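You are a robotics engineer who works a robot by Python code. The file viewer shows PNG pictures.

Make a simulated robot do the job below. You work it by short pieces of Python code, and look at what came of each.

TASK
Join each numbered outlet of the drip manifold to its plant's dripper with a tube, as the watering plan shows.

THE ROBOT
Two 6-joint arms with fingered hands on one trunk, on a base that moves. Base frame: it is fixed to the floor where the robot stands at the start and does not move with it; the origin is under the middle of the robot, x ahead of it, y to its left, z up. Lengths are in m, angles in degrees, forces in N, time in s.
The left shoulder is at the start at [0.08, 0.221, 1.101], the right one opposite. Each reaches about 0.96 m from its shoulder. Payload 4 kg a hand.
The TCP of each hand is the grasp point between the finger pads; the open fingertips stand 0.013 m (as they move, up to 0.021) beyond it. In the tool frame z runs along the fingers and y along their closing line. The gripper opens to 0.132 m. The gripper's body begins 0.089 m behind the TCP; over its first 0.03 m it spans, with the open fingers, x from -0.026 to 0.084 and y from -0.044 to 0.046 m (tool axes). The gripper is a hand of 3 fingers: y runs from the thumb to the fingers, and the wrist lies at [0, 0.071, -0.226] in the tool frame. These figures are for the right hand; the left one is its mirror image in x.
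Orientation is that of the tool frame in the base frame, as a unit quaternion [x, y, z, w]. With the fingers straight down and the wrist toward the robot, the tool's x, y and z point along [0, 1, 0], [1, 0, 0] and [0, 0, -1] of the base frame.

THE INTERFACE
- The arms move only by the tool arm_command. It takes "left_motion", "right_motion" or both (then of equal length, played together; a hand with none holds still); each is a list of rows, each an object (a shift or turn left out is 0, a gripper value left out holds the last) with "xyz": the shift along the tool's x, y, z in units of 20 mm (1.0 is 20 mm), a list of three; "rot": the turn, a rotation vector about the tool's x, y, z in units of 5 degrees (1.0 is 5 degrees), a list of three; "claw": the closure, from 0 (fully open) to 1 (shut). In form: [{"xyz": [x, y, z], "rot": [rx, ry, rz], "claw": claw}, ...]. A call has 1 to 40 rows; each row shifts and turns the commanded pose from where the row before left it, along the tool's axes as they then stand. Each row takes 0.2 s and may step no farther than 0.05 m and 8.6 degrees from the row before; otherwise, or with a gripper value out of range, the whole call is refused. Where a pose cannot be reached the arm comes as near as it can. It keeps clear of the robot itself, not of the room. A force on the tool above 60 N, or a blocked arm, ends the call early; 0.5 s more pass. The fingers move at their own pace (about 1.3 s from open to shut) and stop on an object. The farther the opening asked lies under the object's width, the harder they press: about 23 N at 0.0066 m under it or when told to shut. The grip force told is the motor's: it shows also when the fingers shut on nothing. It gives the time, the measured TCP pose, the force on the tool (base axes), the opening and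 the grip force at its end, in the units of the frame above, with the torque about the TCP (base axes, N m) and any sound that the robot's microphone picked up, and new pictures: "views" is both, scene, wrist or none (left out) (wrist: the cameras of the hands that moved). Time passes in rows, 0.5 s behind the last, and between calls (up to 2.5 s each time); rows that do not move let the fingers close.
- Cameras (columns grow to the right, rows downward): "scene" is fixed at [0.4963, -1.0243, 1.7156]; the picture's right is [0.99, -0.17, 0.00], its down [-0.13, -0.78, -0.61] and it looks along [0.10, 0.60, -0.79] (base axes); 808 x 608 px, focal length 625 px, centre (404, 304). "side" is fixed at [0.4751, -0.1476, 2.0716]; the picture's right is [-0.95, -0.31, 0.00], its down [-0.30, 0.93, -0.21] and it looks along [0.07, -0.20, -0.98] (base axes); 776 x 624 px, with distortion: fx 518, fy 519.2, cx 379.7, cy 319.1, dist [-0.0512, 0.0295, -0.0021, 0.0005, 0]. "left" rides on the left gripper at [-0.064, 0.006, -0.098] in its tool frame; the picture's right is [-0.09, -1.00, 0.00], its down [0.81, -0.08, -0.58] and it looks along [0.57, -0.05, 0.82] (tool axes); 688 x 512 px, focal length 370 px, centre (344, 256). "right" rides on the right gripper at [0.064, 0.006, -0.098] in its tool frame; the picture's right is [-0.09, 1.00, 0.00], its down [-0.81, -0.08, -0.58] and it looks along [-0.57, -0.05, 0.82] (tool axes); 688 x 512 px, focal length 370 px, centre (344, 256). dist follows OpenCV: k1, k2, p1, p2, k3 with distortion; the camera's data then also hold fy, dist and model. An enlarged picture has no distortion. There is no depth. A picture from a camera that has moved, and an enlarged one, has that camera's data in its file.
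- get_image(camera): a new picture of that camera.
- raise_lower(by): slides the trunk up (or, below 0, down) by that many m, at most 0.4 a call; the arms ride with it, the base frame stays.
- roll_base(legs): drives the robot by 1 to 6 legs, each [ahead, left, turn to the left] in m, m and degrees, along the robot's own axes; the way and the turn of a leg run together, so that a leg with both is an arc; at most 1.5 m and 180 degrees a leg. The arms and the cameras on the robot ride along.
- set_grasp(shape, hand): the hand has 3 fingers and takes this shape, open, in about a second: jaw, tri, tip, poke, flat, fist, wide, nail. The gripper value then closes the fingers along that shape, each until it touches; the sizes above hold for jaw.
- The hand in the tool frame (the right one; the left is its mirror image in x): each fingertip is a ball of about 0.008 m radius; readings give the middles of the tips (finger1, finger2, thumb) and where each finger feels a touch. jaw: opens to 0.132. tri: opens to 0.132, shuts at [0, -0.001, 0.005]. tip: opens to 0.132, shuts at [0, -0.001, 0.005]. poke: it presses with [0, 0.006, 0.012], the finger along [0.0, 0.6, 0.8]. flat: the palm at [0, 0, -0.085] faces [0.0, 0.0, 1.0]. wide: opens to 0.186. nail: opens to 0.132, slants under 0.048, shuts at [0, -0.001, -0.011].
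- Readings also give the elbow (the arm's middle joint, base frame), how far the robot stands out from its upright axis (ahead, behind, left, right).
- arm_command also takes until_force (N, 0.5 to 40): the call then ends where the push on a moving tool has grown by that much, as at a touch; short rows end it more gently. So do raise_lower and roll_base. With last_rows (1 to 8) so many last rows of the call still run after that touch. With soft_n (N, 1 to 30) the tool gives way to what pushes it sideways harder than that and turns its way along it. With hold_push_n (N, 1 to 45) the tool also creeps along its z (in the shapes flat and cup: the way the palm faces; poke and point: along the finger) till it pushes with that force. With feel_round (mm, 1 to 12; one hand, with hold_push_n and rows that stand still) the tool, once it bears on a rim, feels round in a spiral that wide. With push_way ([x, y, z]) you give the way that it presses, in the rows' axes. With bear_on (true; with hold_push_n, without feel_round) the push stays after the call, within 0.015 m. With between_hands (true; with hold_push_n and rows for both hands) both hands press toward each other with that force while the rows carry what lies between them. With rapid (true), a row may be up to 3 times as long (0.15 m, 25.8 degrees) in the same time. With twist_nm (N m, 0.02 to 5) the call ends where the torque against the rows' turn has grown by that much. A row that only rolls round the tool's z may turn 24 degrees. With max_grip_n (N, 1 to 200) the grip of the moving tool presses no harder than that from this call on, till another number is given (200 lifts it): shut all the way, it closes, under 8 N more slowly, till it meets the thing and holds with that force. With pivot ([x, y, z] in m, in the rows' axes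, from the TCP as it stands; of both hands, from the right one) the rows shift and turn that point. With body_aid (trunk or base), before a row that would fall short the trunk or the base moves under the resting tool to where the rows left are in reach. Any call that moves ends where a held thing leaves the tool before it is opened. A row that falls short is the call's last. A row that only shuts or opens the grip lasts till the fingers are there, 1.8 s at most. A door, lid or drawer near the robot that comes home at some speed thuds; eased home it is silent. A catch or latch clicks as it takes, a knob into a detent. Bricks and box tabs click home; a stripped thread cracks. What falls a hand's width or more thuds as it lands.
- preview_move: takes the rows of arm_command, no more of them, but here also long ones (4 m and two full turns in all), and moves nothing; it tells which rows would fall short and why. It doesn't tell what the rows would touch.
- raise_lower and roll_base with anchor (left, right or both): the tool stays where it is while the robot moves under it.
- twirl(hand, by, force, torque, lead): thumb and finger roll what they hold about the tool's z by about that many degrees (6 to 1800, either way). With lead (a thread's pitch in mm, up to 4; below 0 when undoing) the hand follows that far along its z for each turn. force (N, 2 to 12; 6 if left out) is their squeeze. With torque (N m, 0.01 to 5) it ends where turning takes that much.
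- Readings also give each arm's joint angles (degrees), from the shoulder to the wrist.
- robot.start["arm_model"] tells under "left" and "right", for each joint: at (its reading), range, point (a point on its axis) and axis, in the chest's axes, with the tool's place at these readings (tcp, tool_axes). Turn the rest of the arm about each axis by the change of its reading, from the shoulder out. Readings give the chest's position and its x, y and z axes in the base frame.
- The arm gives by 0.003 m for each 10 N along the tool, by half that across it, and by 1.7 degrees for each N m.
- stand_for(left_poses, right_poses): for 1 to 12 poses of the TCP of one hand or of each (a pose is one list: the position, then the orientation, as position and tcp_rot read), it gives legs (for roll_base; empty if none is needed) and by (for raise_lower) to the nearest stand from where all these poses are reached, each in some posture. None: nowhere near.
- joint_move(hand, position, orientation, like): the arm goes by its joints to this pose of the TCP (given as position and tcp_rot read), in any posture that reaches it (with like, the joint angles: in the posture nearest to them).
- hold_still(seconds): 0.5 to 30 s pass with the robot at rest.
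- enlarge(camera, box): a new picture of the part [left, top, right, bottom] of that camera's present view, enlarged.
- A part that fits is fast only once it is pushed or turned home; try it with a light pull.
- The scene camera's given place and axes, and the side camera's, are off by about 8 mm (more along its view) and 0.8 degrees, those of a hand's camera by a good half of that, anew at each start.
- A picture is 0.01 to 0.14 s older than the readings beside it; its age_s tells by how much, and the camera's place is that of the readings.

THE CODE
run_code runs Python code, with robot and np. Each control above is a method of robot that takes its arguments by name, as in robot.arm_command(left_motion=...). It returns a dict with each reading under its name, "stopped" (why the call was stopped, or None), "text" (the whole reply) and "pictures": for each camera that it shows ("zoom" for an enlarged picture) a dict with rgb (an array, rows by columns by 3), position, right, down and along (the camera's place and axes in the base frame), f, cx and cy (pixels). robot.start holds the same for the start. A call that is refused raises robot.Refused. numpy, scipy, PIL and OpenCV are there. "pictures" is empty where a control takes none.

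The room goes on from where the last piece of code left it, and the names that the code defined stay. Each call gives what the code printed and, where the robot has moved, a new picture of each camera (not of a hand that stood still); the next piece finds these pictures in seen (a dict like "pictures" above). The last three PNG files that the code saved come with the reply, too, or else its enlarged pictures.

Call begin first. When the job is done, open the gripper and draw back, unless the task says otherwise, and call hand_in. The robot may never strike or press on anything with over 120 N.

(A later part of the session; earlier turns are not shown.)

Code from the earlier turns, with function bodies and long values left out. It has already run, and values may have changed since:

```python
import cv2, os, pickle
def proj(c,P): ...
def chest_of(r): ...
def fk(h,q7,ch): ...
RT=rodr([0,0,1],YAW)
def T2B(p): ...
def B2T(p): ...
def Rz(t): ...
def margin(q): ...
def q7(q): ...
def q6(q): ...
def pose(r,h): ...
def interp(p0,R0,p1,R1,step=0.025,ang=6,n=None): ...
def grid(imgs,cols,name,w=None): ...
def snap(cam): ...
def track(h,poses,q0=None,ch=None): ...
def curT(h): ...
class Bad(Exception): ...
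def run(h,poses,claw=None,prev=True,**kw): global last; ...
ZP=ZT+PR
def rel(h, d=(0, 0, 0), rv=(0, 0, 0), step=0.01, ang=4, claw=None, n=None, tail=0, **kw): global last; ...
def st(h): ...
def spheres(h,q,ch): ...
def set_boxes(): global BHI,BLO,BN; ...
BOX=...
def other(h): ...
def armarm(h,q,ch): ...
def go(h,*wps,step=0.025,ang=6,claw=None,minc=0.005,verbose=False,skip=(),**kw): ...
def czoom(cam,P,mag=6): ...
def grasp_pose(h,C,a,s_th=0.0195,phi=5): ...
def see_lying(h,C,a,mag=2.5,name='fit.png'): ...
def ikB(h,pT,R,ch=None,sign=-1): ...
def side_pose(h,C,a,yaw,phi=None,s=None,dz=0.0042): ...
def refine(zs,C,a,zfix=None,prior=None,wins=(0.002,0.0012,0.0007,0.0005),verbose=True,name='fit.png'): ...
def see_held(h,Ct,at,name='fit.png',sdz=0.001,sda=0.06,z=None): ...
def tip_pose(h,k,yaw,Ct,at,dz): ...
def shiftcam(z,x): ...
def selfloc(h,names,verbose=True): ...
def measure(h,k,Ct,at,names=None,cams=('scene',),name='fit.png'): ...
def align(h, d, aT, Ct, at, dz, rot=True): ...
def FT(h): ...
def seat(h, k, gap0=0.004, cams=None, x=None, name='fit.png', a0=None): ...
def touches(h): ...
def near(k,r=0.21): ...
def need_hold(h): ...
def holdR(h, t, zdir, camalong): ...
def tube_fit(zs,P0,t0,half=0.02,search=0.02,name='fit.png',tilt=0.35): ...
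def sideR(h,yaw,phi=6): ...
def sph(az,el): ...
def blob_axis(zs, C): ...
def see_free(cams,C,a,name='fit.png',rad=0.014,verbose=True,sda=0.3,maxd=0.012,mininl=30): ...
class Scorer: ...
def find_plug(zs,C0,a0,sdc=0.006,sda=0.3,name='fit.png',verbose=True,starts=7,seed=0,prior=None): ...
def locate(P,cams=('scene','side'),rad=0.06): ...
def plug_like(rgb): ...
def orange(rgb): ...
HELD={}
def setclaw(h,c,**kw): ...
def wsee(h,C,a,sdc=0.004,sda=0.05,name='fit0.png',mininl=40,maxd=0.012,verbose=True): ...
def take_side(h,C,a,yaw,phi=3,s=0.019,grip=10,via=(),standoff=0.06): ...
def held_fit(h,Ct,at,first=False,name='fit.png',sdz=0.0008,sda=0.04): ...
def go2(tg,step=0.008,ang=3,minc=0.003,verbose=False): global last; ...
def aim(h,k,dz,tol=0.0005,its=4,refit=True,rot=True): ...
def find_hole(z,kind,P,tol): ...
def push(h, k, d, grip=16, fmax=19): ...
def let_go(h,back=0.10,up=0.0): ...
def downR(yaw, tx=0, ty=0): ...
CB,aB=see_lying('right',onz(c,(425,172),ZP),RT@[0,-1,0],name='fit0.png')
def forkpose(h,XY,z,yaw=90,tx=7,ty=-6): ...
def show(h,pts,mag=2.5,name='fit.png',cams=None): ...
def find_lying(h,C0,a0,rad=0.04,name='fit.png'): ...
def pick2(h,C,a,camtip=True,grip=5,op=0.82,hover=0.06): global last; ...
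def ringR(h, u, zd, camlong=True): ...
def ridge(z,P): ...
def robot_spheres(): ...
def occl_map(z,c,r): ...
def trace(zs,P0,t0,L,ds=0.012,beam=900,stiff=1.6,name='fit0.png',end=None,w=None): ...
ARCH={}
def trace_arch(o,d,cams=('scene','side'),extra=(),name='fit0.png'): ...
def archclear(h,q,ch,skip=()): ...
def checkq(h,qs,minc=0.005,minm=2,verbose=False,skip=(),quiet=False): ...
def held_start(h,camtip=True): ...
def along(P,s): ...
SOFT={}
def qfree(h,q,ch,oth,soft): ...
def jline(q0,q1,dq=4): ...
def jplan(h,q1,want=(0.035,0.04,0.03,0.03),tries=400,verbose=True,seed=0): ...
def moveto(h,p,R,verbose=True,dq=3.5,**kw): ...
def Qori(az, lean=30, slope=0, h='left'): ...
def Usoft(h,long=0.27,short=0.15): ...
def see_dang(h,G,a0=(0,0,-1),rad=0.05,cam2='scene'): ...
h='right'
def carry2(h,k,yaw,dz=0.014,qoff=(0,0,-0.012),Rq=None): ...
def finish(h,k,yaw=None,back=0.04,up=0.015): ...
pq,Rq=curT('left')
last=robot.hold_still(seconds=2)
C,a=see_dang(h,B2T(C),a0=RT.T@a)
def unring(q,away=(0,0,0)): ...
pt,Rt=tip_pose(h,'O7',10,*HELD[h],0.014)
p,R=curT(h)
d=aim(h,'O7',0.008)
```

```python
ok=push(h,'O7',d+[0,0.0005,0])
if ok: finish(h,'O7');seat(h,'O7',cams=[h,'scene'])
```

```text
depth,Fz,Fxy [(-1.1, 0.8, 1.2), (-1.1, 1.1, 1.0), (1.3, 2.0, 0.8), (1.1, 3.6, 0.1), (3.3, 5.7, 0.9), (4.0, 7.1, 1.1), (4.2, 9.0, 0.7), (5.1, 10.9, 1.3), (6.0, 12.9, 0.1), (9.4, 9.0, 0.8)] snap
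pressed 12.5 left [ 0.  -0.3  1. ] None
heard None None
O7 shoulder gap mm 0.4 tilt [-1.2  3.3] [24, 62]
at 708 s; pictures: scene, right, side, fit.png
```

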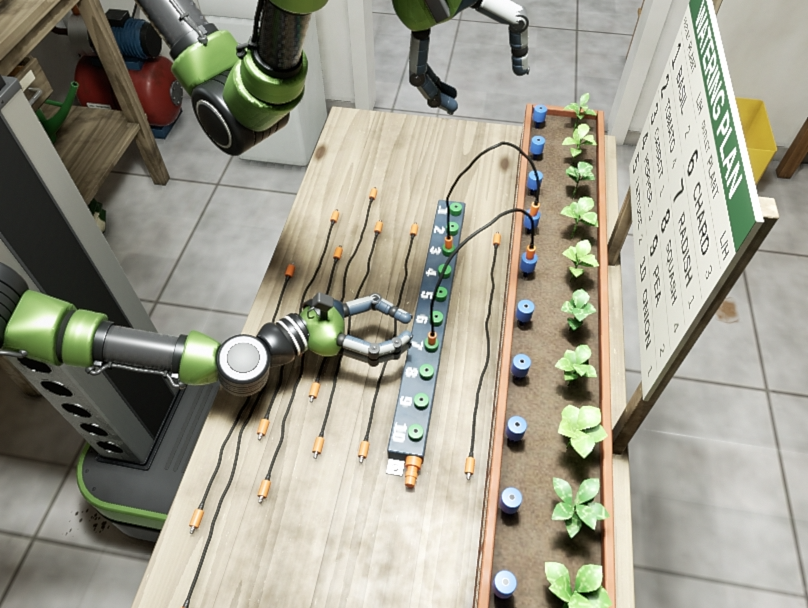

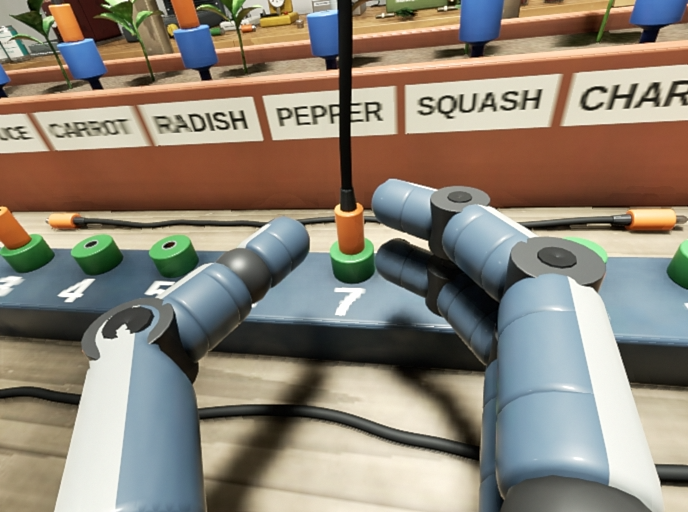

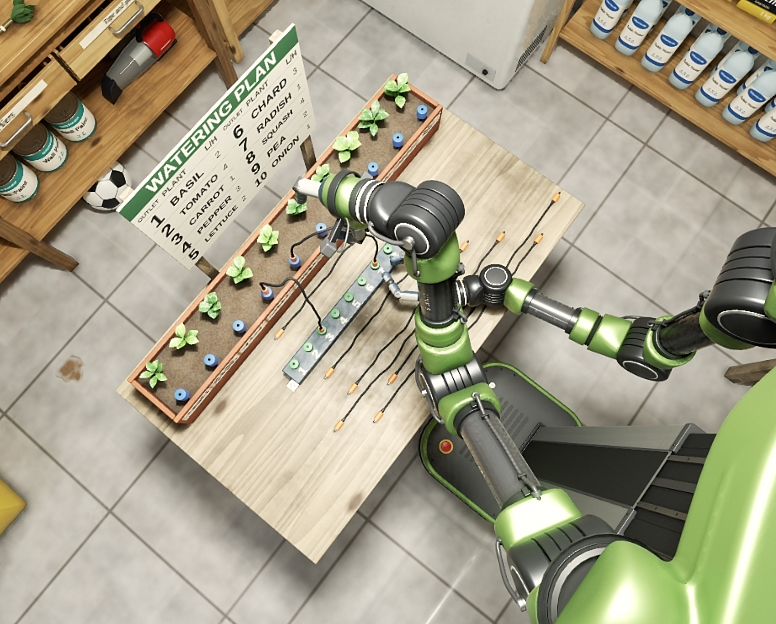

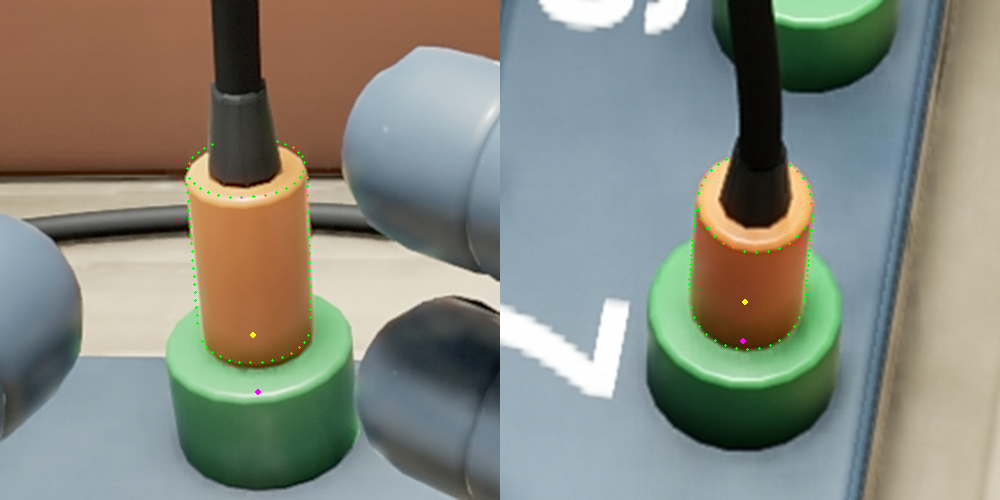

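```python
def retreat(h,back=0.07,up=0.08):
    p,R=curT(h);v=R[:,2]*[1,1,0];v/=np.linalg.norm(v)
    go(h,(p-0.04*v+[0,0,0.015],R),(p-back*v+[0,0,up],R),step=0.015,minc=0.0,verbose=True)
SOFT.clear();retreat('right')
BOX['planter']=([0.0995,-0.47,0.5],[0.26,0.48,0.965]);BOX['rim']=([0.095,-0.475,0.95],[0.265,0.485,0.966]);set_boxes()
moveto('left',[-0.15,0.2,1.2],Qori(110,30,20))
print(np.round(trace_arch('O7','D5',cams=('scene','side','right'))[::3],3))
h='right';setclaw(h,0.45)
B=B2T(CB);p,R=forkpose(h,[B[0],B[1]+0.026],0.895,ty=-10)
moveto(h,p+[-0.025,0,0.07],R)
CB,aB=see_lying(h,CB,aB)
```

```text
right margin 36 clear (0.0236, 'wrist', 'table') arms (0.136, 'ring', 'elbow') arch (0.183, 't1', 'O3') dq 3 end [ -7. -25. 111.  91. -44.  -0.]
Traceback (most recent call last):
  File "code110", line 6, in <module>
    moveto('left',[-0.15,0.2,1.2],Qori(110,30,20))
    ~~~~~~^^^^^^^^^^^^^^^^^^^^^^^^^^^^^^^^^^^^^^^^
  File "code95", line 33, in moveto
    if q1 is None or margin(q1)<2: raise Bad('no ik %s'%(None if q1 is None else np.round(q1)))
                                   ^^^^^^^^^^^^^^^^^^^^^^^^^^^^^^^^^^^^^^^^^^^^^^^^^^^^^^^^^^^^
Bad: no ik [  -8.   -7.  156.  -22.  -78. -147.]
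at 710 s; pictures: scene, right, side
```

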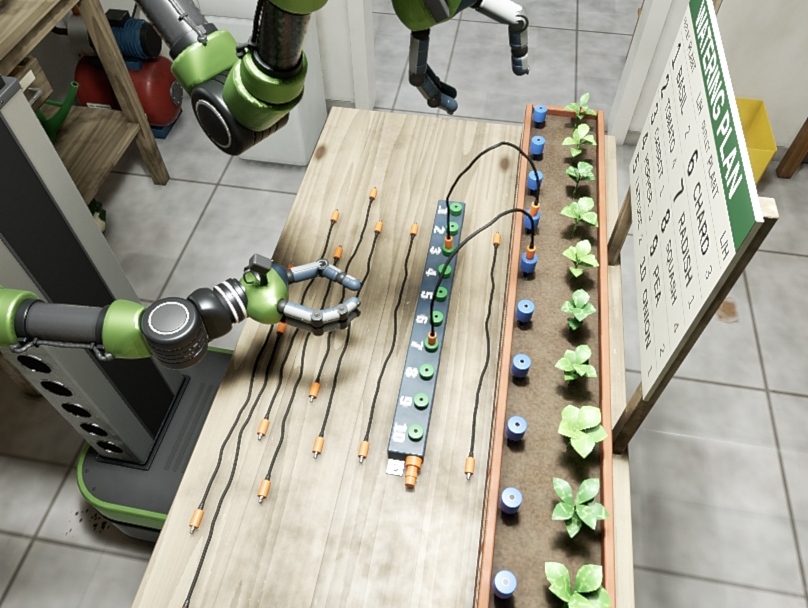

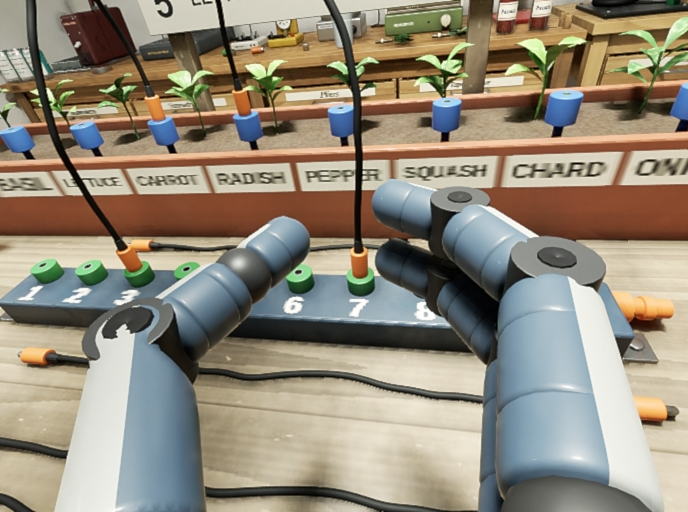

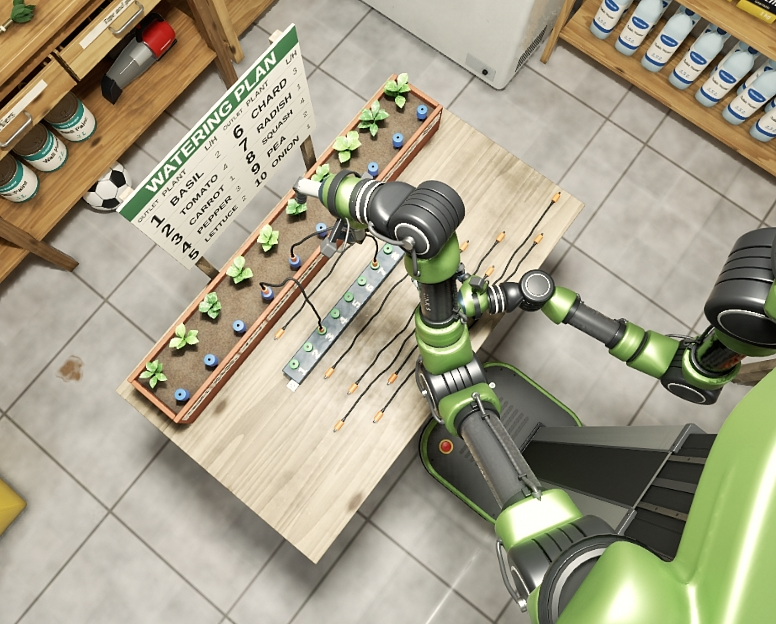

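```python
def moveq(h,q1,verbose=True,dq=3.5,**kw):
    q1=np.array(q1,float);V=jplan(h,q1,**kw);q0=track(h,[pose(last,h)])[0];Q=[];ch=chest_of(last)
    for q in V: Q+=jline(q0,q,dq);q0=q
    ps=[fk(h,q7(q),ch)[:2] for q in Q];out=[];pp,RR=pose(last,h)
    for p_,R_ in ps: out+=interp(pp,RR,p_,R_,0.035,8.0);pp,RR=p_,R_
    if verbose: print(h,'vias',len(V)-1,'rows',len(out),'end',np.round(q1),np.round([B2T(p) for p,_ in ps[::max(1,len(ps)//4)]+ps[-1:]],2).tolist())
    run(h,out)
    if last['stopped'] or last.get('heard'): raise Bad('%s %s'%(last['stopped'],last.get('heard')))
def moveto(h,p,R,**kw):
    q1=ikB(h,p,R)
    if q1 is None or margin(q1)<2: raise Bad('no ik %s'%(None if q1 is None else np.round(q1)))
    moveq(h,q1,**kw)
trace_arch('O7','D5',cams=('scene','side','right'))
PARK=np.array([20,18,112,-40,-65,-130.])
moveq('left',PARK)
print(np.round(trace_arch('O7','D5',cams=('scene','side','right'))[::3],3))
trace_arch('O3','D4',cams=('scene','side','right'),name=None)
h='right';setclaw(h,0.45)
B=B2T(CB);p,R=forkpose(h,[B[0],B[1]+0.026],0.895,ty=-10)
moveto(h,p+[-0.025,0,0.07],R)
CB,aB=see_lying(h,CB,aB)
```

```text
trace score 2.75
left vias 0 rows 20 end [  20.   18.  112.  -40.  -65. -130.] [[0.04, 0.04, 1.3], [0.07, 0.16, 1.26], [0.08, 0.29, 1.22], [0.05, 0.41, 1.19], [0.01, 0.5, 1.16]]
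trace score 2.99
[[-0.003 -0.072  0.934]
 [-0.005 -0.075  0.97 ]
 [-0.006 -0.078  1.005]
 [-0.001 -0.079  1.041]
 [ 0.006 -0.071  1.075]
 [ 0.021 -0.055  1.103]
 [ 0.045 -0.035  1.121]
 [ 0.068 -0.01   1.125]
 [ 0.089  0.018  1.116]
 [ 0.106  0.038  1.092]
 [ 0.12   0.047  1.061]
 [ 0.124  0.051  1.025]]
trace score 2.89
right vias 1 rows 83 end [ -7.  29.  76. -48. -97. -89.] [[-0.11, -0.09, 1.04], [-0.02, -0.04, 1.31], [0.0, -0.07, 1.53], [0.1, -0.18, 1.5], [0.05, -0.26, 0.98]]
refined C [ 0.078  -0.2433  0.8665] a [ 0.004 -1.    -0.   ] inl [52]
at 736 s; pictures: scene, right, left, side, fit0.png, fit.png
```

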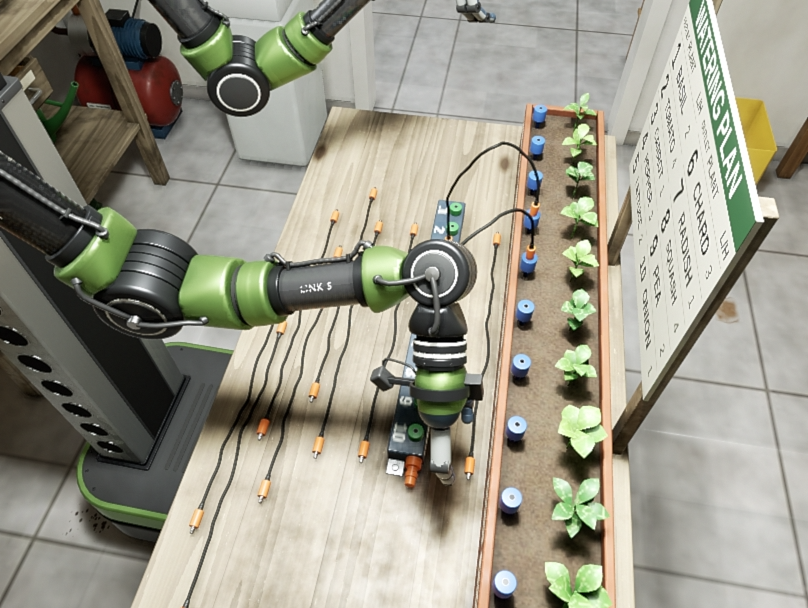

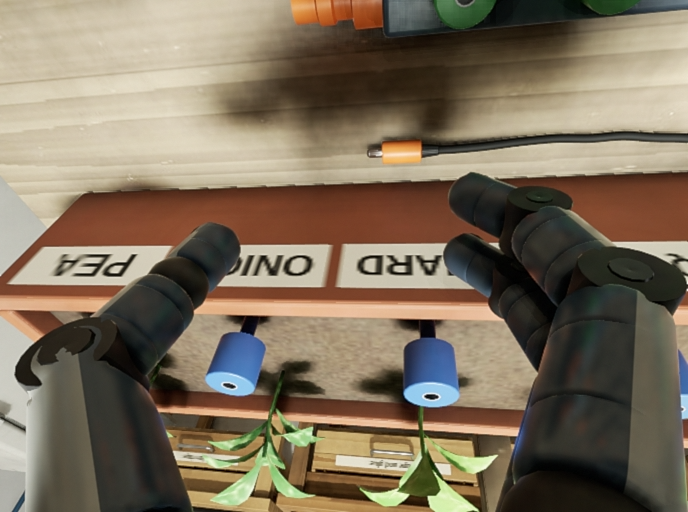

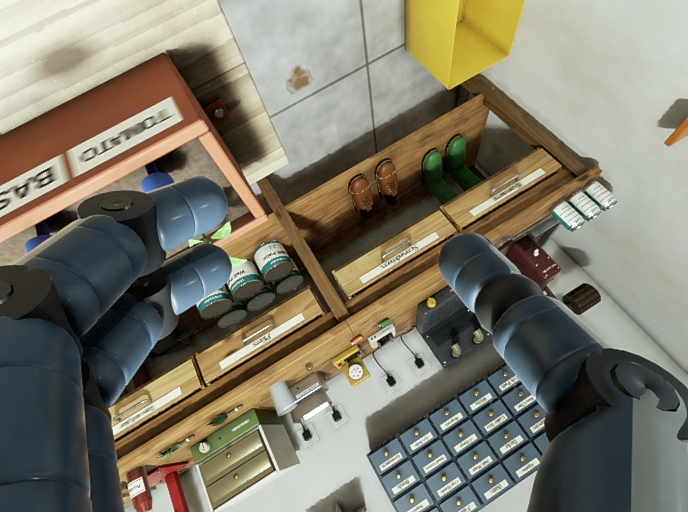

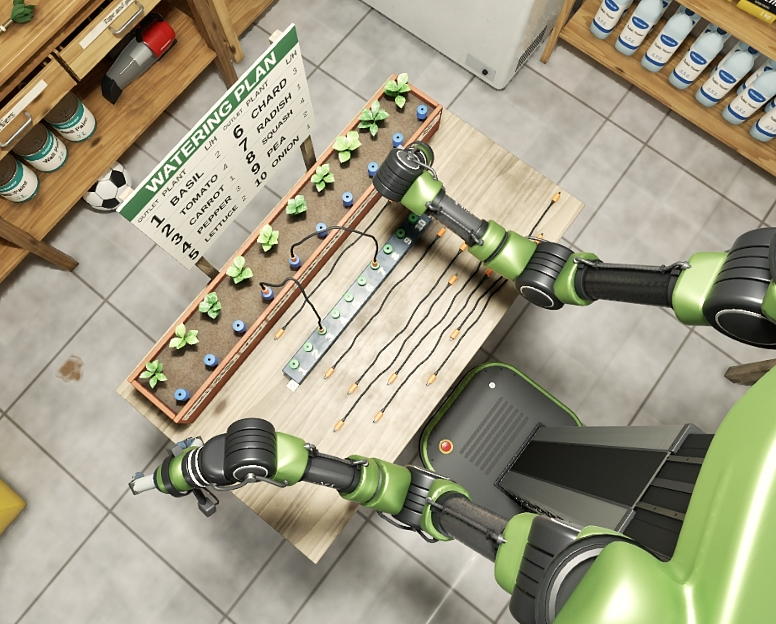

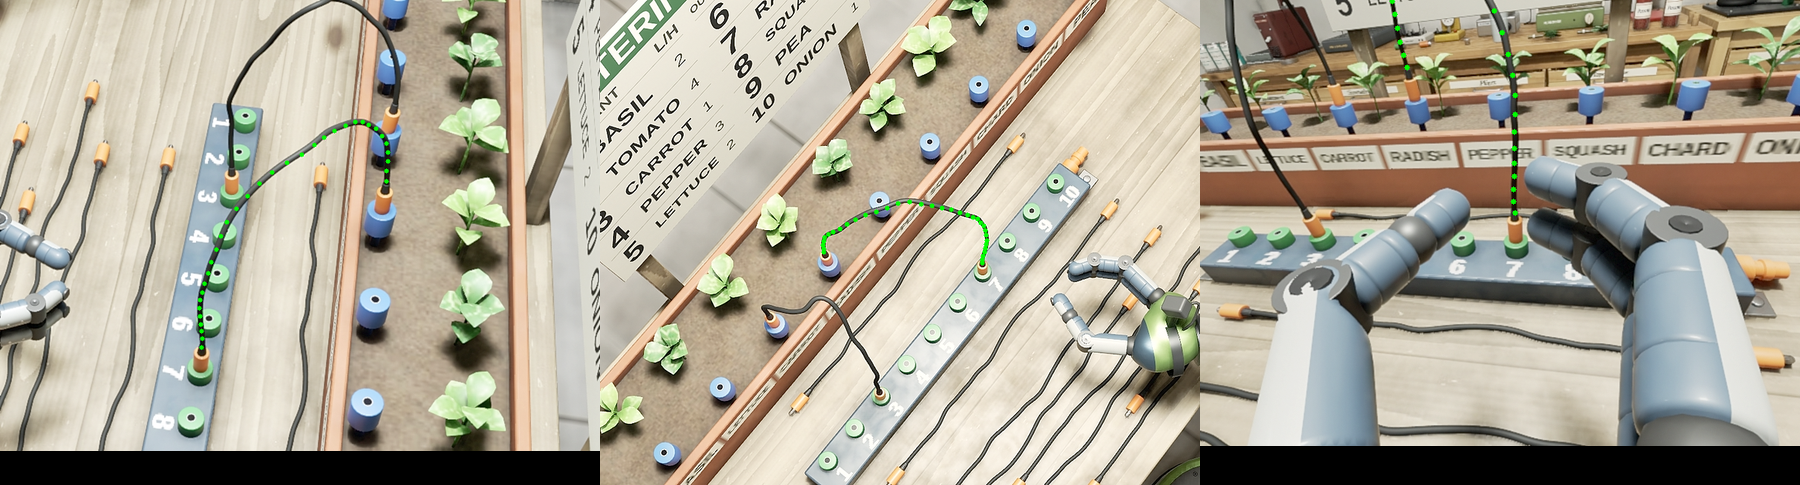

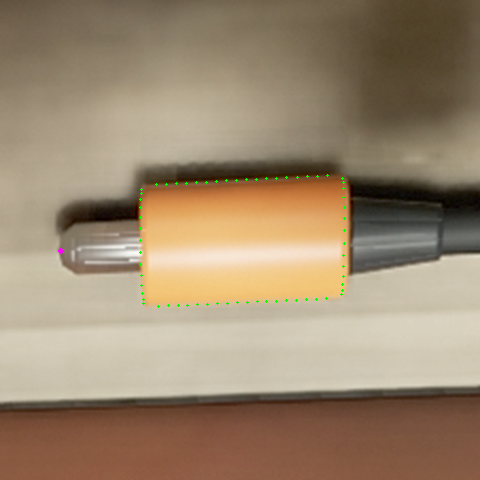

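```python
def jplan(h,q1,want=(0.035,0.04,0.03,0.03),tries=600,verbose=True,seed=0):
    ch=chest_of(last);q0=track(h,[pose(last,h)])[0];o=other(h);oth=spheres(o,q6(last[o+'_joint angles']),ch)[1:]
    soft=np.vstack(list(ARCH.values())+list(SOFT.values()));want=np.array(want);tcp=lambda q:B2T(fk(h,q7(q),ch)[0])
    f0,f1=qfree(h,q0,ch,oth,soft),qfree(h,q1,ch,oth,soft);p0,p1=tcp(q0),tcp(q1)
    lo=np.minimum([-0.38,-0.58,0.85],np.minimum(p0,p1)-0.01);hi=np.maximum([0.14,0.58,1.40],np.maximum(p0,p1)+0.01)
    def ok(qa,qb):
        L=jline(qa,qb);L=L[len(L)//2:]+L[:len(L)//2]
        for q in L[::3]+L[1::3]+L[2::3]:
            if margin(q)<min(3,margin(q0),margin(q1))-0.01 or abs(q[4])<min(10,abs(q0[4]),abs(q1[4]))-0.01: return False
            p=tcp(q)
            if (p<lo).any() or (p>hi).any(): return False
            need=np.minimum(want,np.minimum(f0-0.002+np.abs(q-q0).sum()*0.0003,f1-0.002+np.abs(q-q1).sum()*0.0003))
            if (qfree(h,q,ch,oth,soft)<need).any(): return False
        return True
    if ok(q0,q1): return [q1]
    rng=np.random.default_rng(seed);W=np.array([2,2,1.5,1,1,0.6]);C=[]
    for i in range(tries):
        sd=np.array([12,12,14,10,10,10])*rng.choice([0.5,1,1.6]);n=rng.normal(size=6)*sd
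        ss=[rng.uniform(0.1,0.9,1),(rng.uniform(0,0.35),rng.uniform(0.65,1)),(rng.uniform(0,0.3),rng.uniform(0.7,1))][i%3]
        v=[q0+(q1-q0)*s+(n+rng.normal(size=6)*sd*0.4 if i%3==2 else rng.normal(size=6)*sd) for s in ss]
        if any(margin(q)<4 for q in v): continue
        P=[q0]+v+[q1];T=np.array([tcp(a+(b-a)*s) for a,b in zip(P,P[1:]) for s in (0,0.5)]+[p1])
        if (T<lo).any() or (T>hi).any(): continue
        C.append((sum(np.linalg.norm((b-a)*W) for a,b in zip(P,P[1:]))+300*np.linalg.norm(np.diff(T,axis=0),axis=1).sum(),P))
    for c,P in sorted(C,key=lambda t:t[0]):
        if all(q[4]*q0[4]>0 and (qfree(h,q,ch,oth,soft)>np.minimum(want,np.maximum(f0,f1))).all() for q in P[1:-1]) and all(ok(a,b) for a,b in zip(P,P[1:])): return P[1:]
    raise Bad('no joint path; start %s end %s'%(np.round(f0,3),np.round(f1,3)))
B=B2T(CB);p,R=forkpose(h,[B[0]-0.002,B[1]+0.026],0.895,ty=-10)
go(h,(p+[-0.012,0,0.04],R),(p,R),step=0.008,verbose=True,minc=0.001)
CB,aB=see_lying(h,CB,aB)
pp,RR=curT(h);print([np.round(pp+RR@t,4) for t in np.array(last[h+'_fingertips'])]);st(h)
```

```text
right margin 19 clear (0.0035, 'f0', 'planter') arms (0.325, 'elbow', 'elbow') arch (0.032, 'wrist', 'O7') dq 2 end [ -7.  33.  57. -48. -88. -79.]
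refined C [ 0.077  -0.243   0.8665] a [ 0.006 -1.     0.   ] inl [56]
[array([ 0.065 , -0.2153,  0.8933]), array([ 0.0882, -0.2159,  0.8967]), array([ 0.0746, -0.304 ,  0.9057])]
right p [ 0.0745 -0.2588  0.9048] F [-0.2  0.2 -0.3] gap 0.0714 grip 0.1 tips [[11.3, 44.4, 4.3], [-12.1, 43.8, 5.1], [-0.2, -45.0, 4.7]] {}
at 738 s; pictures: scene, right, side, fit.png
```

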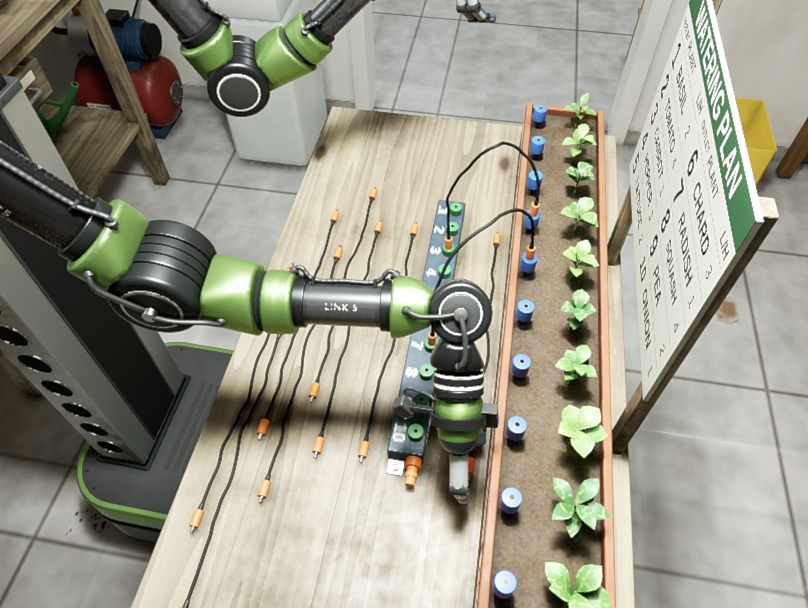

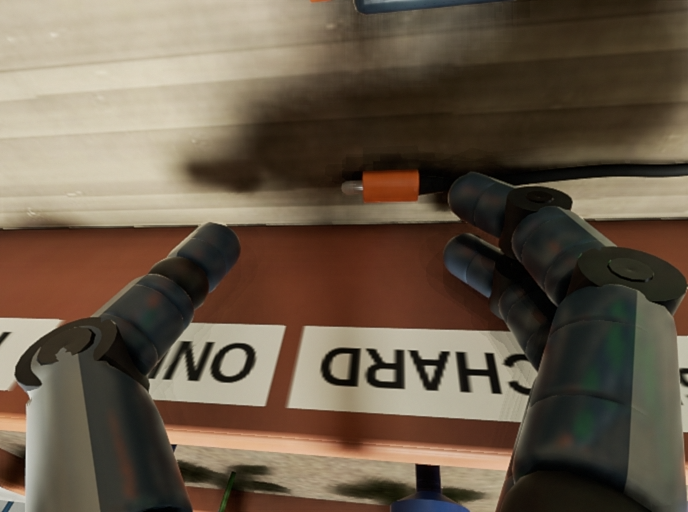

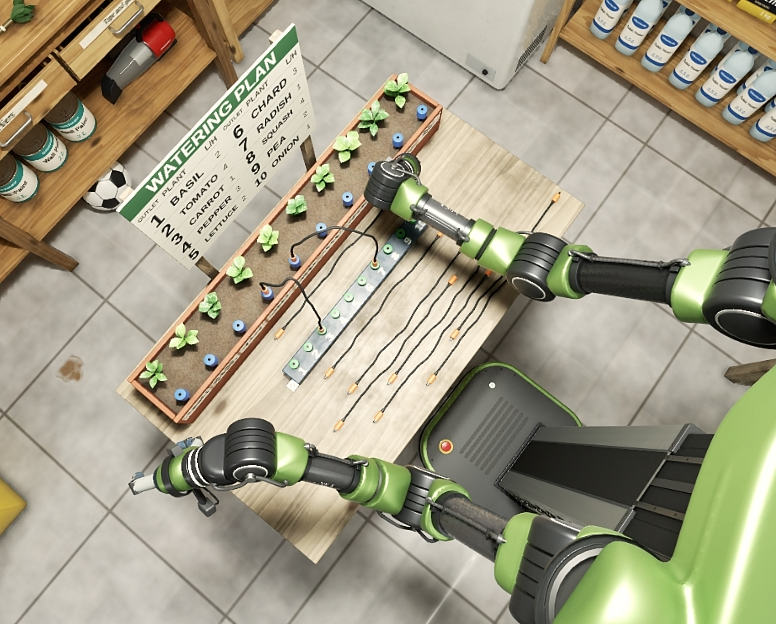

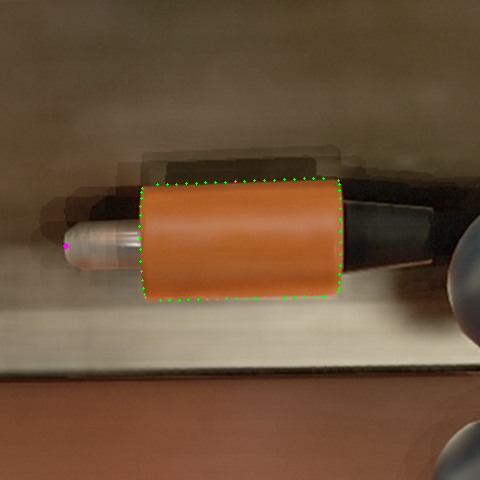

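```python
pp,RR=pose(last,h);ims=[]
for c,m in (('scene',5),('side',5)):
    z=czoom(c,pp+RR@[-0.03,0,-0.11],m);im=np.asarray(z['rgb']).copy()
    for x in (-0.04,-0.05,-0.06):
        for zz in (-0.11,-0.13,-0.15):
            q=proj(z,pp+RR@[x,0,zz]);cv2.circle(im,(int(q[0]),int(q[1])),3,(255,0,0) if zz==-0.11 else (0,255,0),-1)
    ims.append(im)
grid(ims,2,'fit.png',w=800)
```

```text
at 738 s; pictures: fit.png
```

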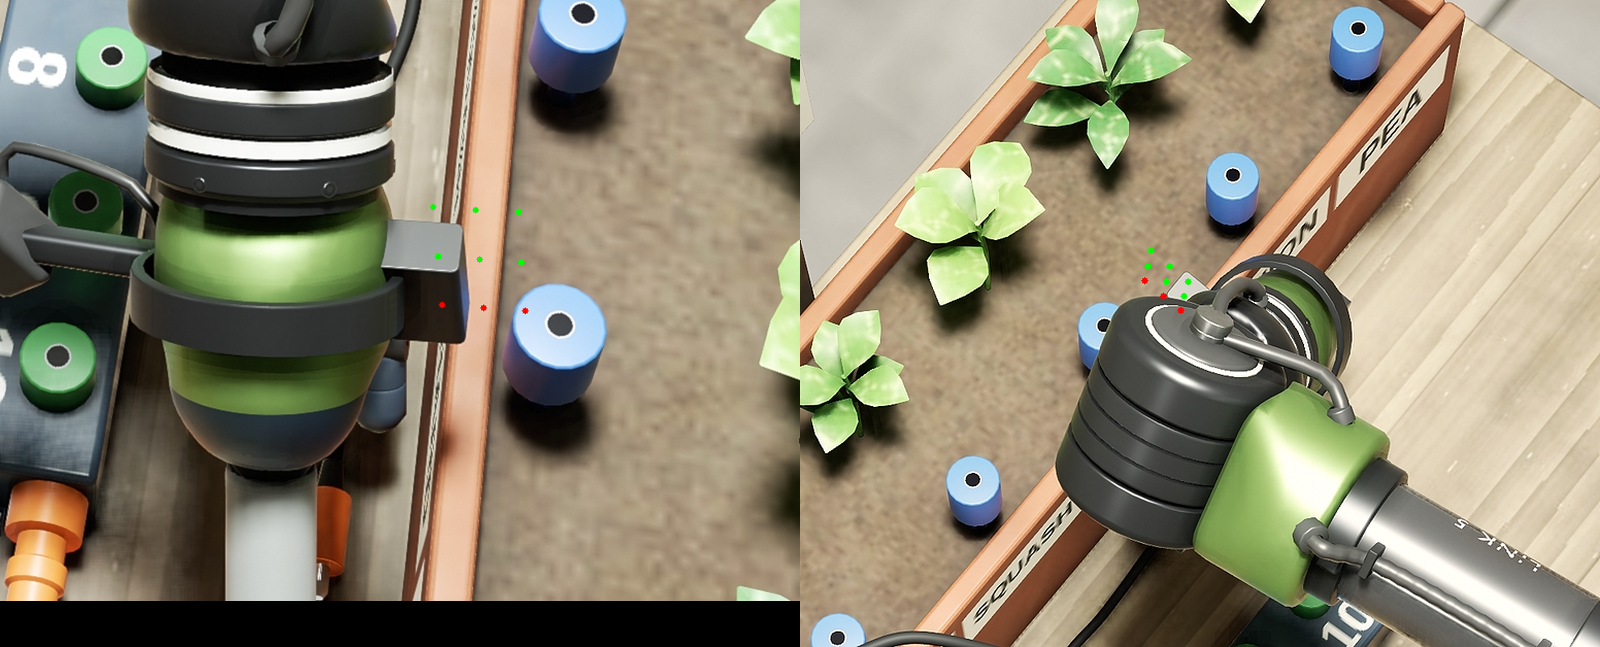

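```python
rel(h,[0,0,-0.018],step=0.003,until_force=2)
rel(h,[0,0,-0.012],step=0.001,until_force=2);pp,RR=curT(h);tips=[np.round(pp+RR@t,4) for t in np.array(last[h+'_fingertips'])];print(tips,FT(h))
assert tips[0][2]<0.8715
rel(h,[0,0,0.001],tail=1)
p,R=curT(h);_,R2=forkpose(h,[0,0],0,ty=-4)
go(h,(p+[-0.002,-0.02,0],R),(p+[-0.018,-0.05,0],R),(p+[-0.025,-0.08,-0.001],R2),step=0.005,minc=-0.003,verbose=True);st(h)
im0=snap(h)['rgb'];grid([im0],1,'fit.png',w=688)
```

```text
stopped: stopped in row 8 (right hand): the force on the tool changed by as much as was asked; the commanded pose now lies on the row's line, as far along as the tool got
[array([ 0.0667, -0.2167,  0.8704]), array([ 0.0899, -0.2173,  0.8738]), array([ 0.0763, -0.3054,  0.8826])] [-0.3497  0.0878 -0.9   ]
right margin 31 clear (0.0021, 'f0', 'planter') arms (0.33, 'elbow', 'elbow') arch (0.029, 'wrist', 'O7') dq 1 end [  1.  32.  54. -47. -84. -86.]
right p [ 0.0492 -0.3387  0.8825] F [-0.9  1.9  2. ] gap 0.0726 grip 0.1 tips [[12.1, 45.3, 6.7], [-11.6, 44.7, 6.3], [-0.2, -45.0, 4.7]] {'right_touch': [[0.0058, 0.0434, 0.0094], [-0.0068, 0.043, 0.0088], None]}
at 747 s; pictures: scene, right, side, fit.png
```

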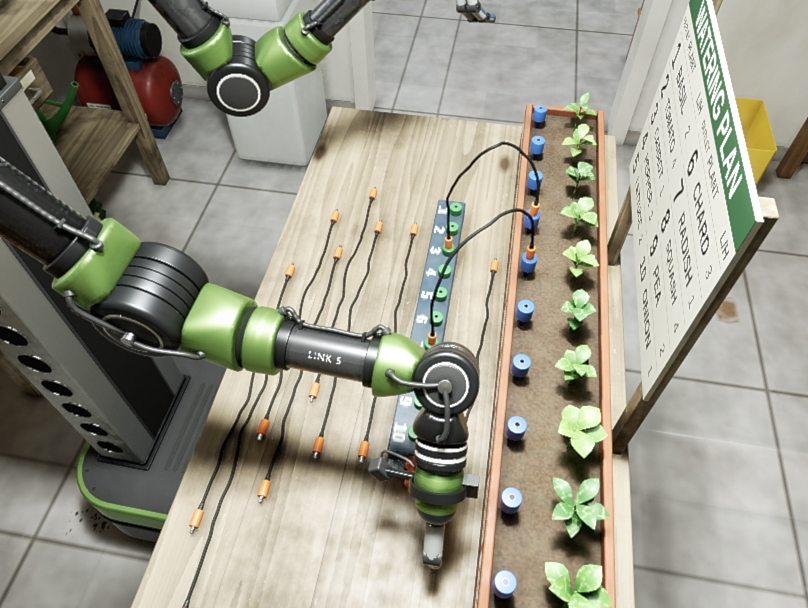

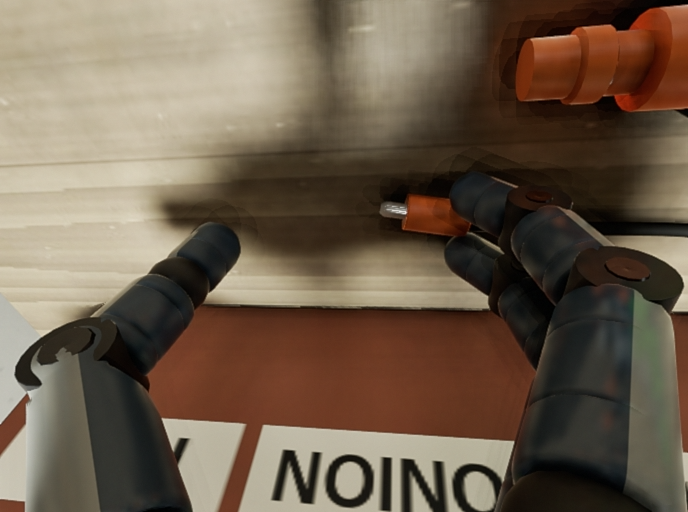

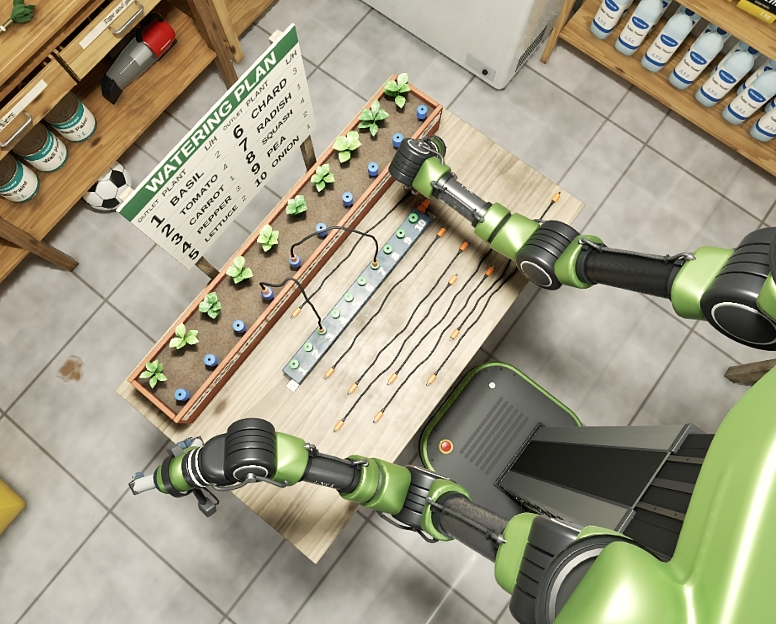

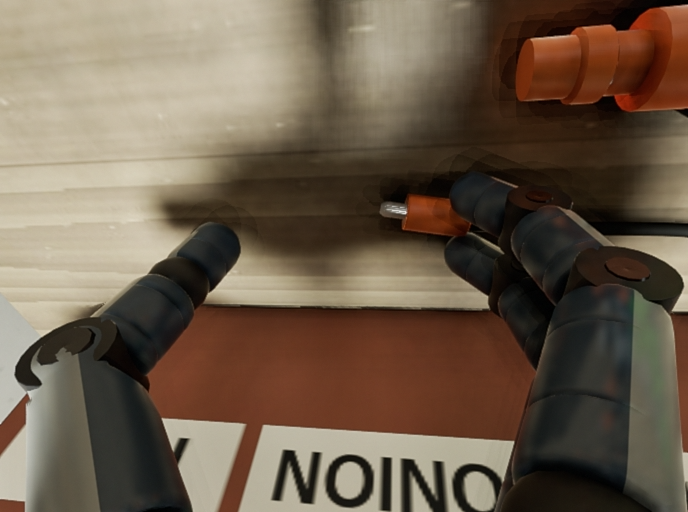

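```python
p,R=curT(h)
go(h,(p+[-0.012,-0.04,0],R),(p+[-0.028,-0.08,0],R),(p+[-0.032,-0.13,0],R),step=0.006,minc=-0.003);st(h)
p,R=curT(h);m=(np.array(last[h+'_fingertips'])[:2]).mean(0);C0=p+R@m+[0,-0.012,0];C0[2]=ZP
go(h,(p+[0,0.008,0.002],R),(p+[0,0.011,0.02],R),(p+[0,0.018,0.07],R),step=0.006,minc=-0.003)
CB,aB=find_lying(h,T2B(C0),RT@[0,-1,0])
def goto_pick(h,C,a):
    pg,Rg=grasp_pose(h,C,-a,0.011,0)
    for dz in (0,0.1,0.16):
        q=ikB(h,pg+[0,0,dz],Rg)
        if q is None or margin(q)<3: raise Bad('pick pose %s'%(None if q is None else np.round(q)))
    setclaw(h,0.82,max_grip_n=200);moveto(h,pg+[-0.02*(pg[0]>0),0,0.12],Rg)
p,R=curT(h);go(h,(p+[-0.07,0.02,0.09],R),step=0.02)
goto_pick(h,CB,aB)
CB,aB=pick2(h,CB,aB)
```

```text
right p [ 0.0185 -0.4691  0.8822] F [-0.2  0.2  1. ] gap 0.0727 grip 0.1 tips [[12.1, 45.2, 5.0], [-11.7, 45.0, 5.8], [-0.2, -45.0, 4.7]] {'right_touch': [[0.0052, 0.0434, 0.0076], [-0.0062, 0.0417, 0.009], None]}
refined C [ 0.016  -0.4366  0.8665] a [-0.22  -0.975  0.   ] inl [48]
Traceback (most recent call last):
  File "code115", line 13, in <module>
    goto_pick(h,CB,aB)
    ~~~~~~~~~^^^^^^^^^
  File "code115", line 10, in goto_pick
    if q is None or margin(q)<3: raise Bad('pick pose %s'%(None if q is None else np.round(q)))
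                                 ^^^^^^^^^^^^^^^^^^^^^^^^^^^^^^^^^^^^^^^^^^^^^^^^^^^^^^^^^^^^^^
Bad: pick pose [ 22.  24.  85.   7. -70. 170.]
at 758 s; pictures: scene, right, side, fit.png
```

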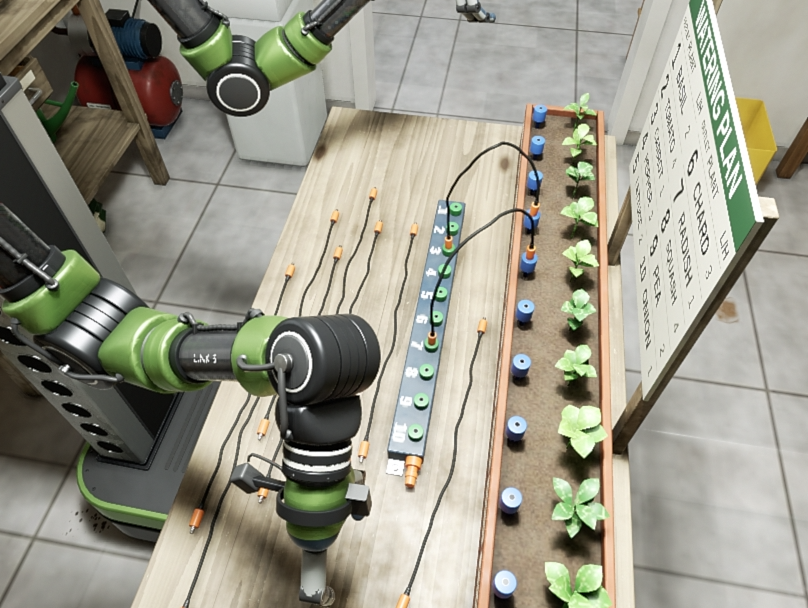

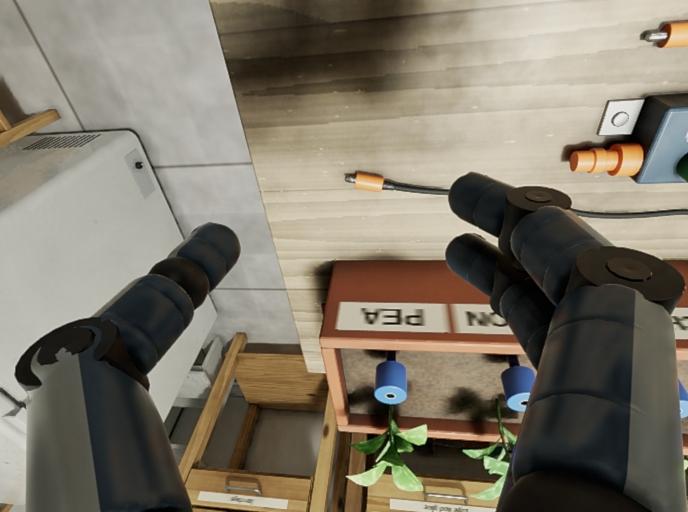

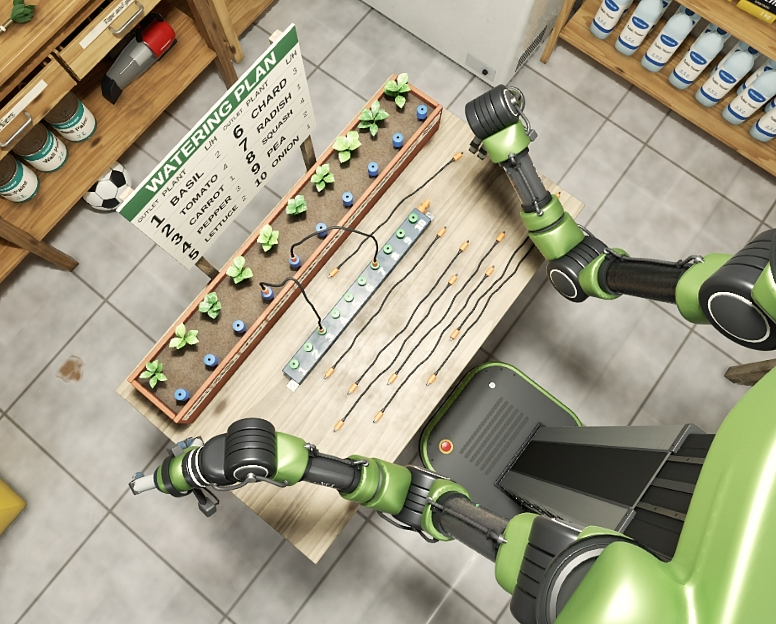

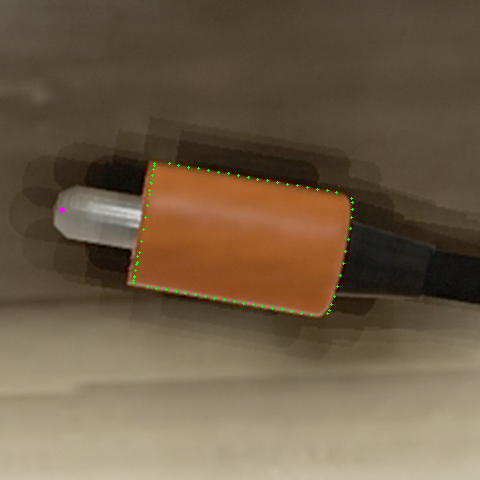

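```python
def goto_pick(h,C,a):
    pg,Rg=grasp_pose(h,C,-a,0.011,0)
    for dz in (0,0.06):
        q=ikB(h,pg+[0,0,dz],Rg)
        if q is None or margin(q)<3: raise Bad('pick pose %s'%(None if q is None else np.round(q)))
    setclaw(h,0.82,max_grip_n=200)
    for yw in (0,5,-5,10,-10):
        Rh=Rz(np.radians(yw))@Rg;ph=pg+[-0.02*(pg[0]>0),0,0.11];q1=ikB(h,ph,Rh)
        if margin(q1)>6 and q1[5]*q[5]>0: break
    moveto(h,ph,Rh)
goto_pick(h,CB,aB)
CB,aB=pick2(h,CB,aB,hover=0.05)
```

```text
Traceback (most recent call last):
  File "code116", line 11, in <module>
    goto_pick(h,CB,aB)
    ~~~~~~~~~^^^^^^^^^
  File "code116", line 5, in goto_pick
    if q is None or margin(q)<3: raise Bad('pick pose %s'%(None if q is None else np.round(q)))
                                 ^^^^^^^^^^^^^^^^^^^^^^^^^^^^^^^^^^^^^^^^^^^^^^^^^^^^^^^^^^^^^^
Bad: pick pose [ 22.  23.  80.   7. -64. 170.]
at 758 s; pictures: none, as the robot has not moved
```

```python
ch=chest_of(last);pg,Rg=grasp_pose(h,CB,-aB,0.011,0)
for d_ in ([0,0,0],[0,0,0.08],[0,0,0.13],[0,0.06,0],[0,0.1,0],[0.08,0,0],[0,-0.35,0]):
    c2=(ch[0]+RT@np.array(d_,float),ch[1])
    print(d_,[(lambda q:None if q is None else np.round(q))(ikB(h,pg+[0,0,dz],Rg,ch=c2)) for dz in (0,0.06,0.15)])
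print({k:v for k,v in last.items() if 'base' in k or 'stand' in k or 'chest' in k or 'trunk' in k or 'out' in k});print(last['text'][-900:])
```

```text
[0, 0, 0] [array([ 22.,  23.,  71.,   8., -54., 168.]), array([ 22.,  23.,  80.,   7., -64., 170.]), array([ 22.,  27.,  90.,   6., -77., 171.])]
[0, 0, 0.08] [array([ 22.,  26.,  53.,  10., -39., 165.]), array([ 22.,  23.,  67.,   8., -50., 168.]), array([ 22.,  23.,  81.,   7., -65., 170.])]
[0, 0, 0.13] [array([ 22.,  32.,  33.,  14., -26., 160.]), array([ 22.,  25.,  55.,   9., -41., 165.]), array([ 22.,  23.,  74.,   7., -57., 169.])]
[0, 0.06, 0] [array([ 27.,  28.,  63.,  13., -52., 160.]), array([ 27.,  27.,  73.,  11., -62., 163.]), array([ 27.,  30.,  84.,  10., -75., 166.])]
[0, 0.1, 0] [array([ 31.,  32.,  57.,  16., -51., 155.]), array([ 31.,  31.,  68.,  14., -61., 158.]), array([ 31.,  33.,  79.,  13., -74., 162.])]
[0.08, 0, 0] [array([ 25.,  11.,  88.,  10., -59., 165.]), array([ 25.,  12.,  96.,   9., -69., 166.]), array([ 25.,  16., 106.,   9., -83., 169.])]
[0, -0.35, 0] [array([ -18.,   20.,   75.,  -22.,  -60., -145.]), array([ -18.,   20.,   84.,  -20.,  -70., -149.]), array([ -18.,   24.,   94.,  -19.,  -82., -154.])]
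{"right joints allow a turn about the tool's z of": [20.0, -50.0], 'trunk travel left (down, up)': [-0.701, 0.139], 'stands out': [0.646, 0.29, 0.561, 0.493], 'chest position': [0.0639, -0.2287, 1.4463], 'chest axes': [[0.9378, -0.3472, -0.0024], [0.3472, 0.9378, -0.0002], [0.0024, -0.0007, 1.0]]}
19, 0.0414, 0.0051], [0.0005, -0.042, 0.0039]]
left_joint angles: [19.9, 17.8, 0.0, 112.8, -40.1, -65.3, -130.0]
left_elbow: [0.3631, -0.0481, 1.1018]
right_position: [0.4466, -0.8227, 1.0418]
right_tcp_rot: [0.171, 0.983, -0.066, 0.024]
right_force: [0.4, 0.3, 0.2]
right_wrist_torque: [0.0, 0.02, 0.0]
right_finger_gap: 0.072
right_finger_force: 0.1
right_shape: jaw
right_fingertips: [[0.0121, 0.0436, 0.0056], [-0.0124, 0.045, 0.0047], [-0.0002, -0.045, 0.0047]]
right_joint angles: [12.8, 21.0, 0.0, 100.5, -45.2, -99.7, -118.7]
right_elbow: [0.2031, -0.557, 1.1114]
right joints allow a turn about the tool's z of: [20.0, -50.0]
trunk travel left (down, up): [-0.701, 0.139]
robot x, y, heading: [0.0601, -0.2271, -20.4]
stands out: [0.646, 0.29, 0.561, 0.493]
chest position: [0.0639, -0.2287, 1.4463]
chest axes: [[0.9378, -0.3472, -0.0024], [0.3472, 0.9378, -0.0002], [0.0024, -0.0007, 1.0]]
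at 758 s; pictures: none, as the robot has not moved
```

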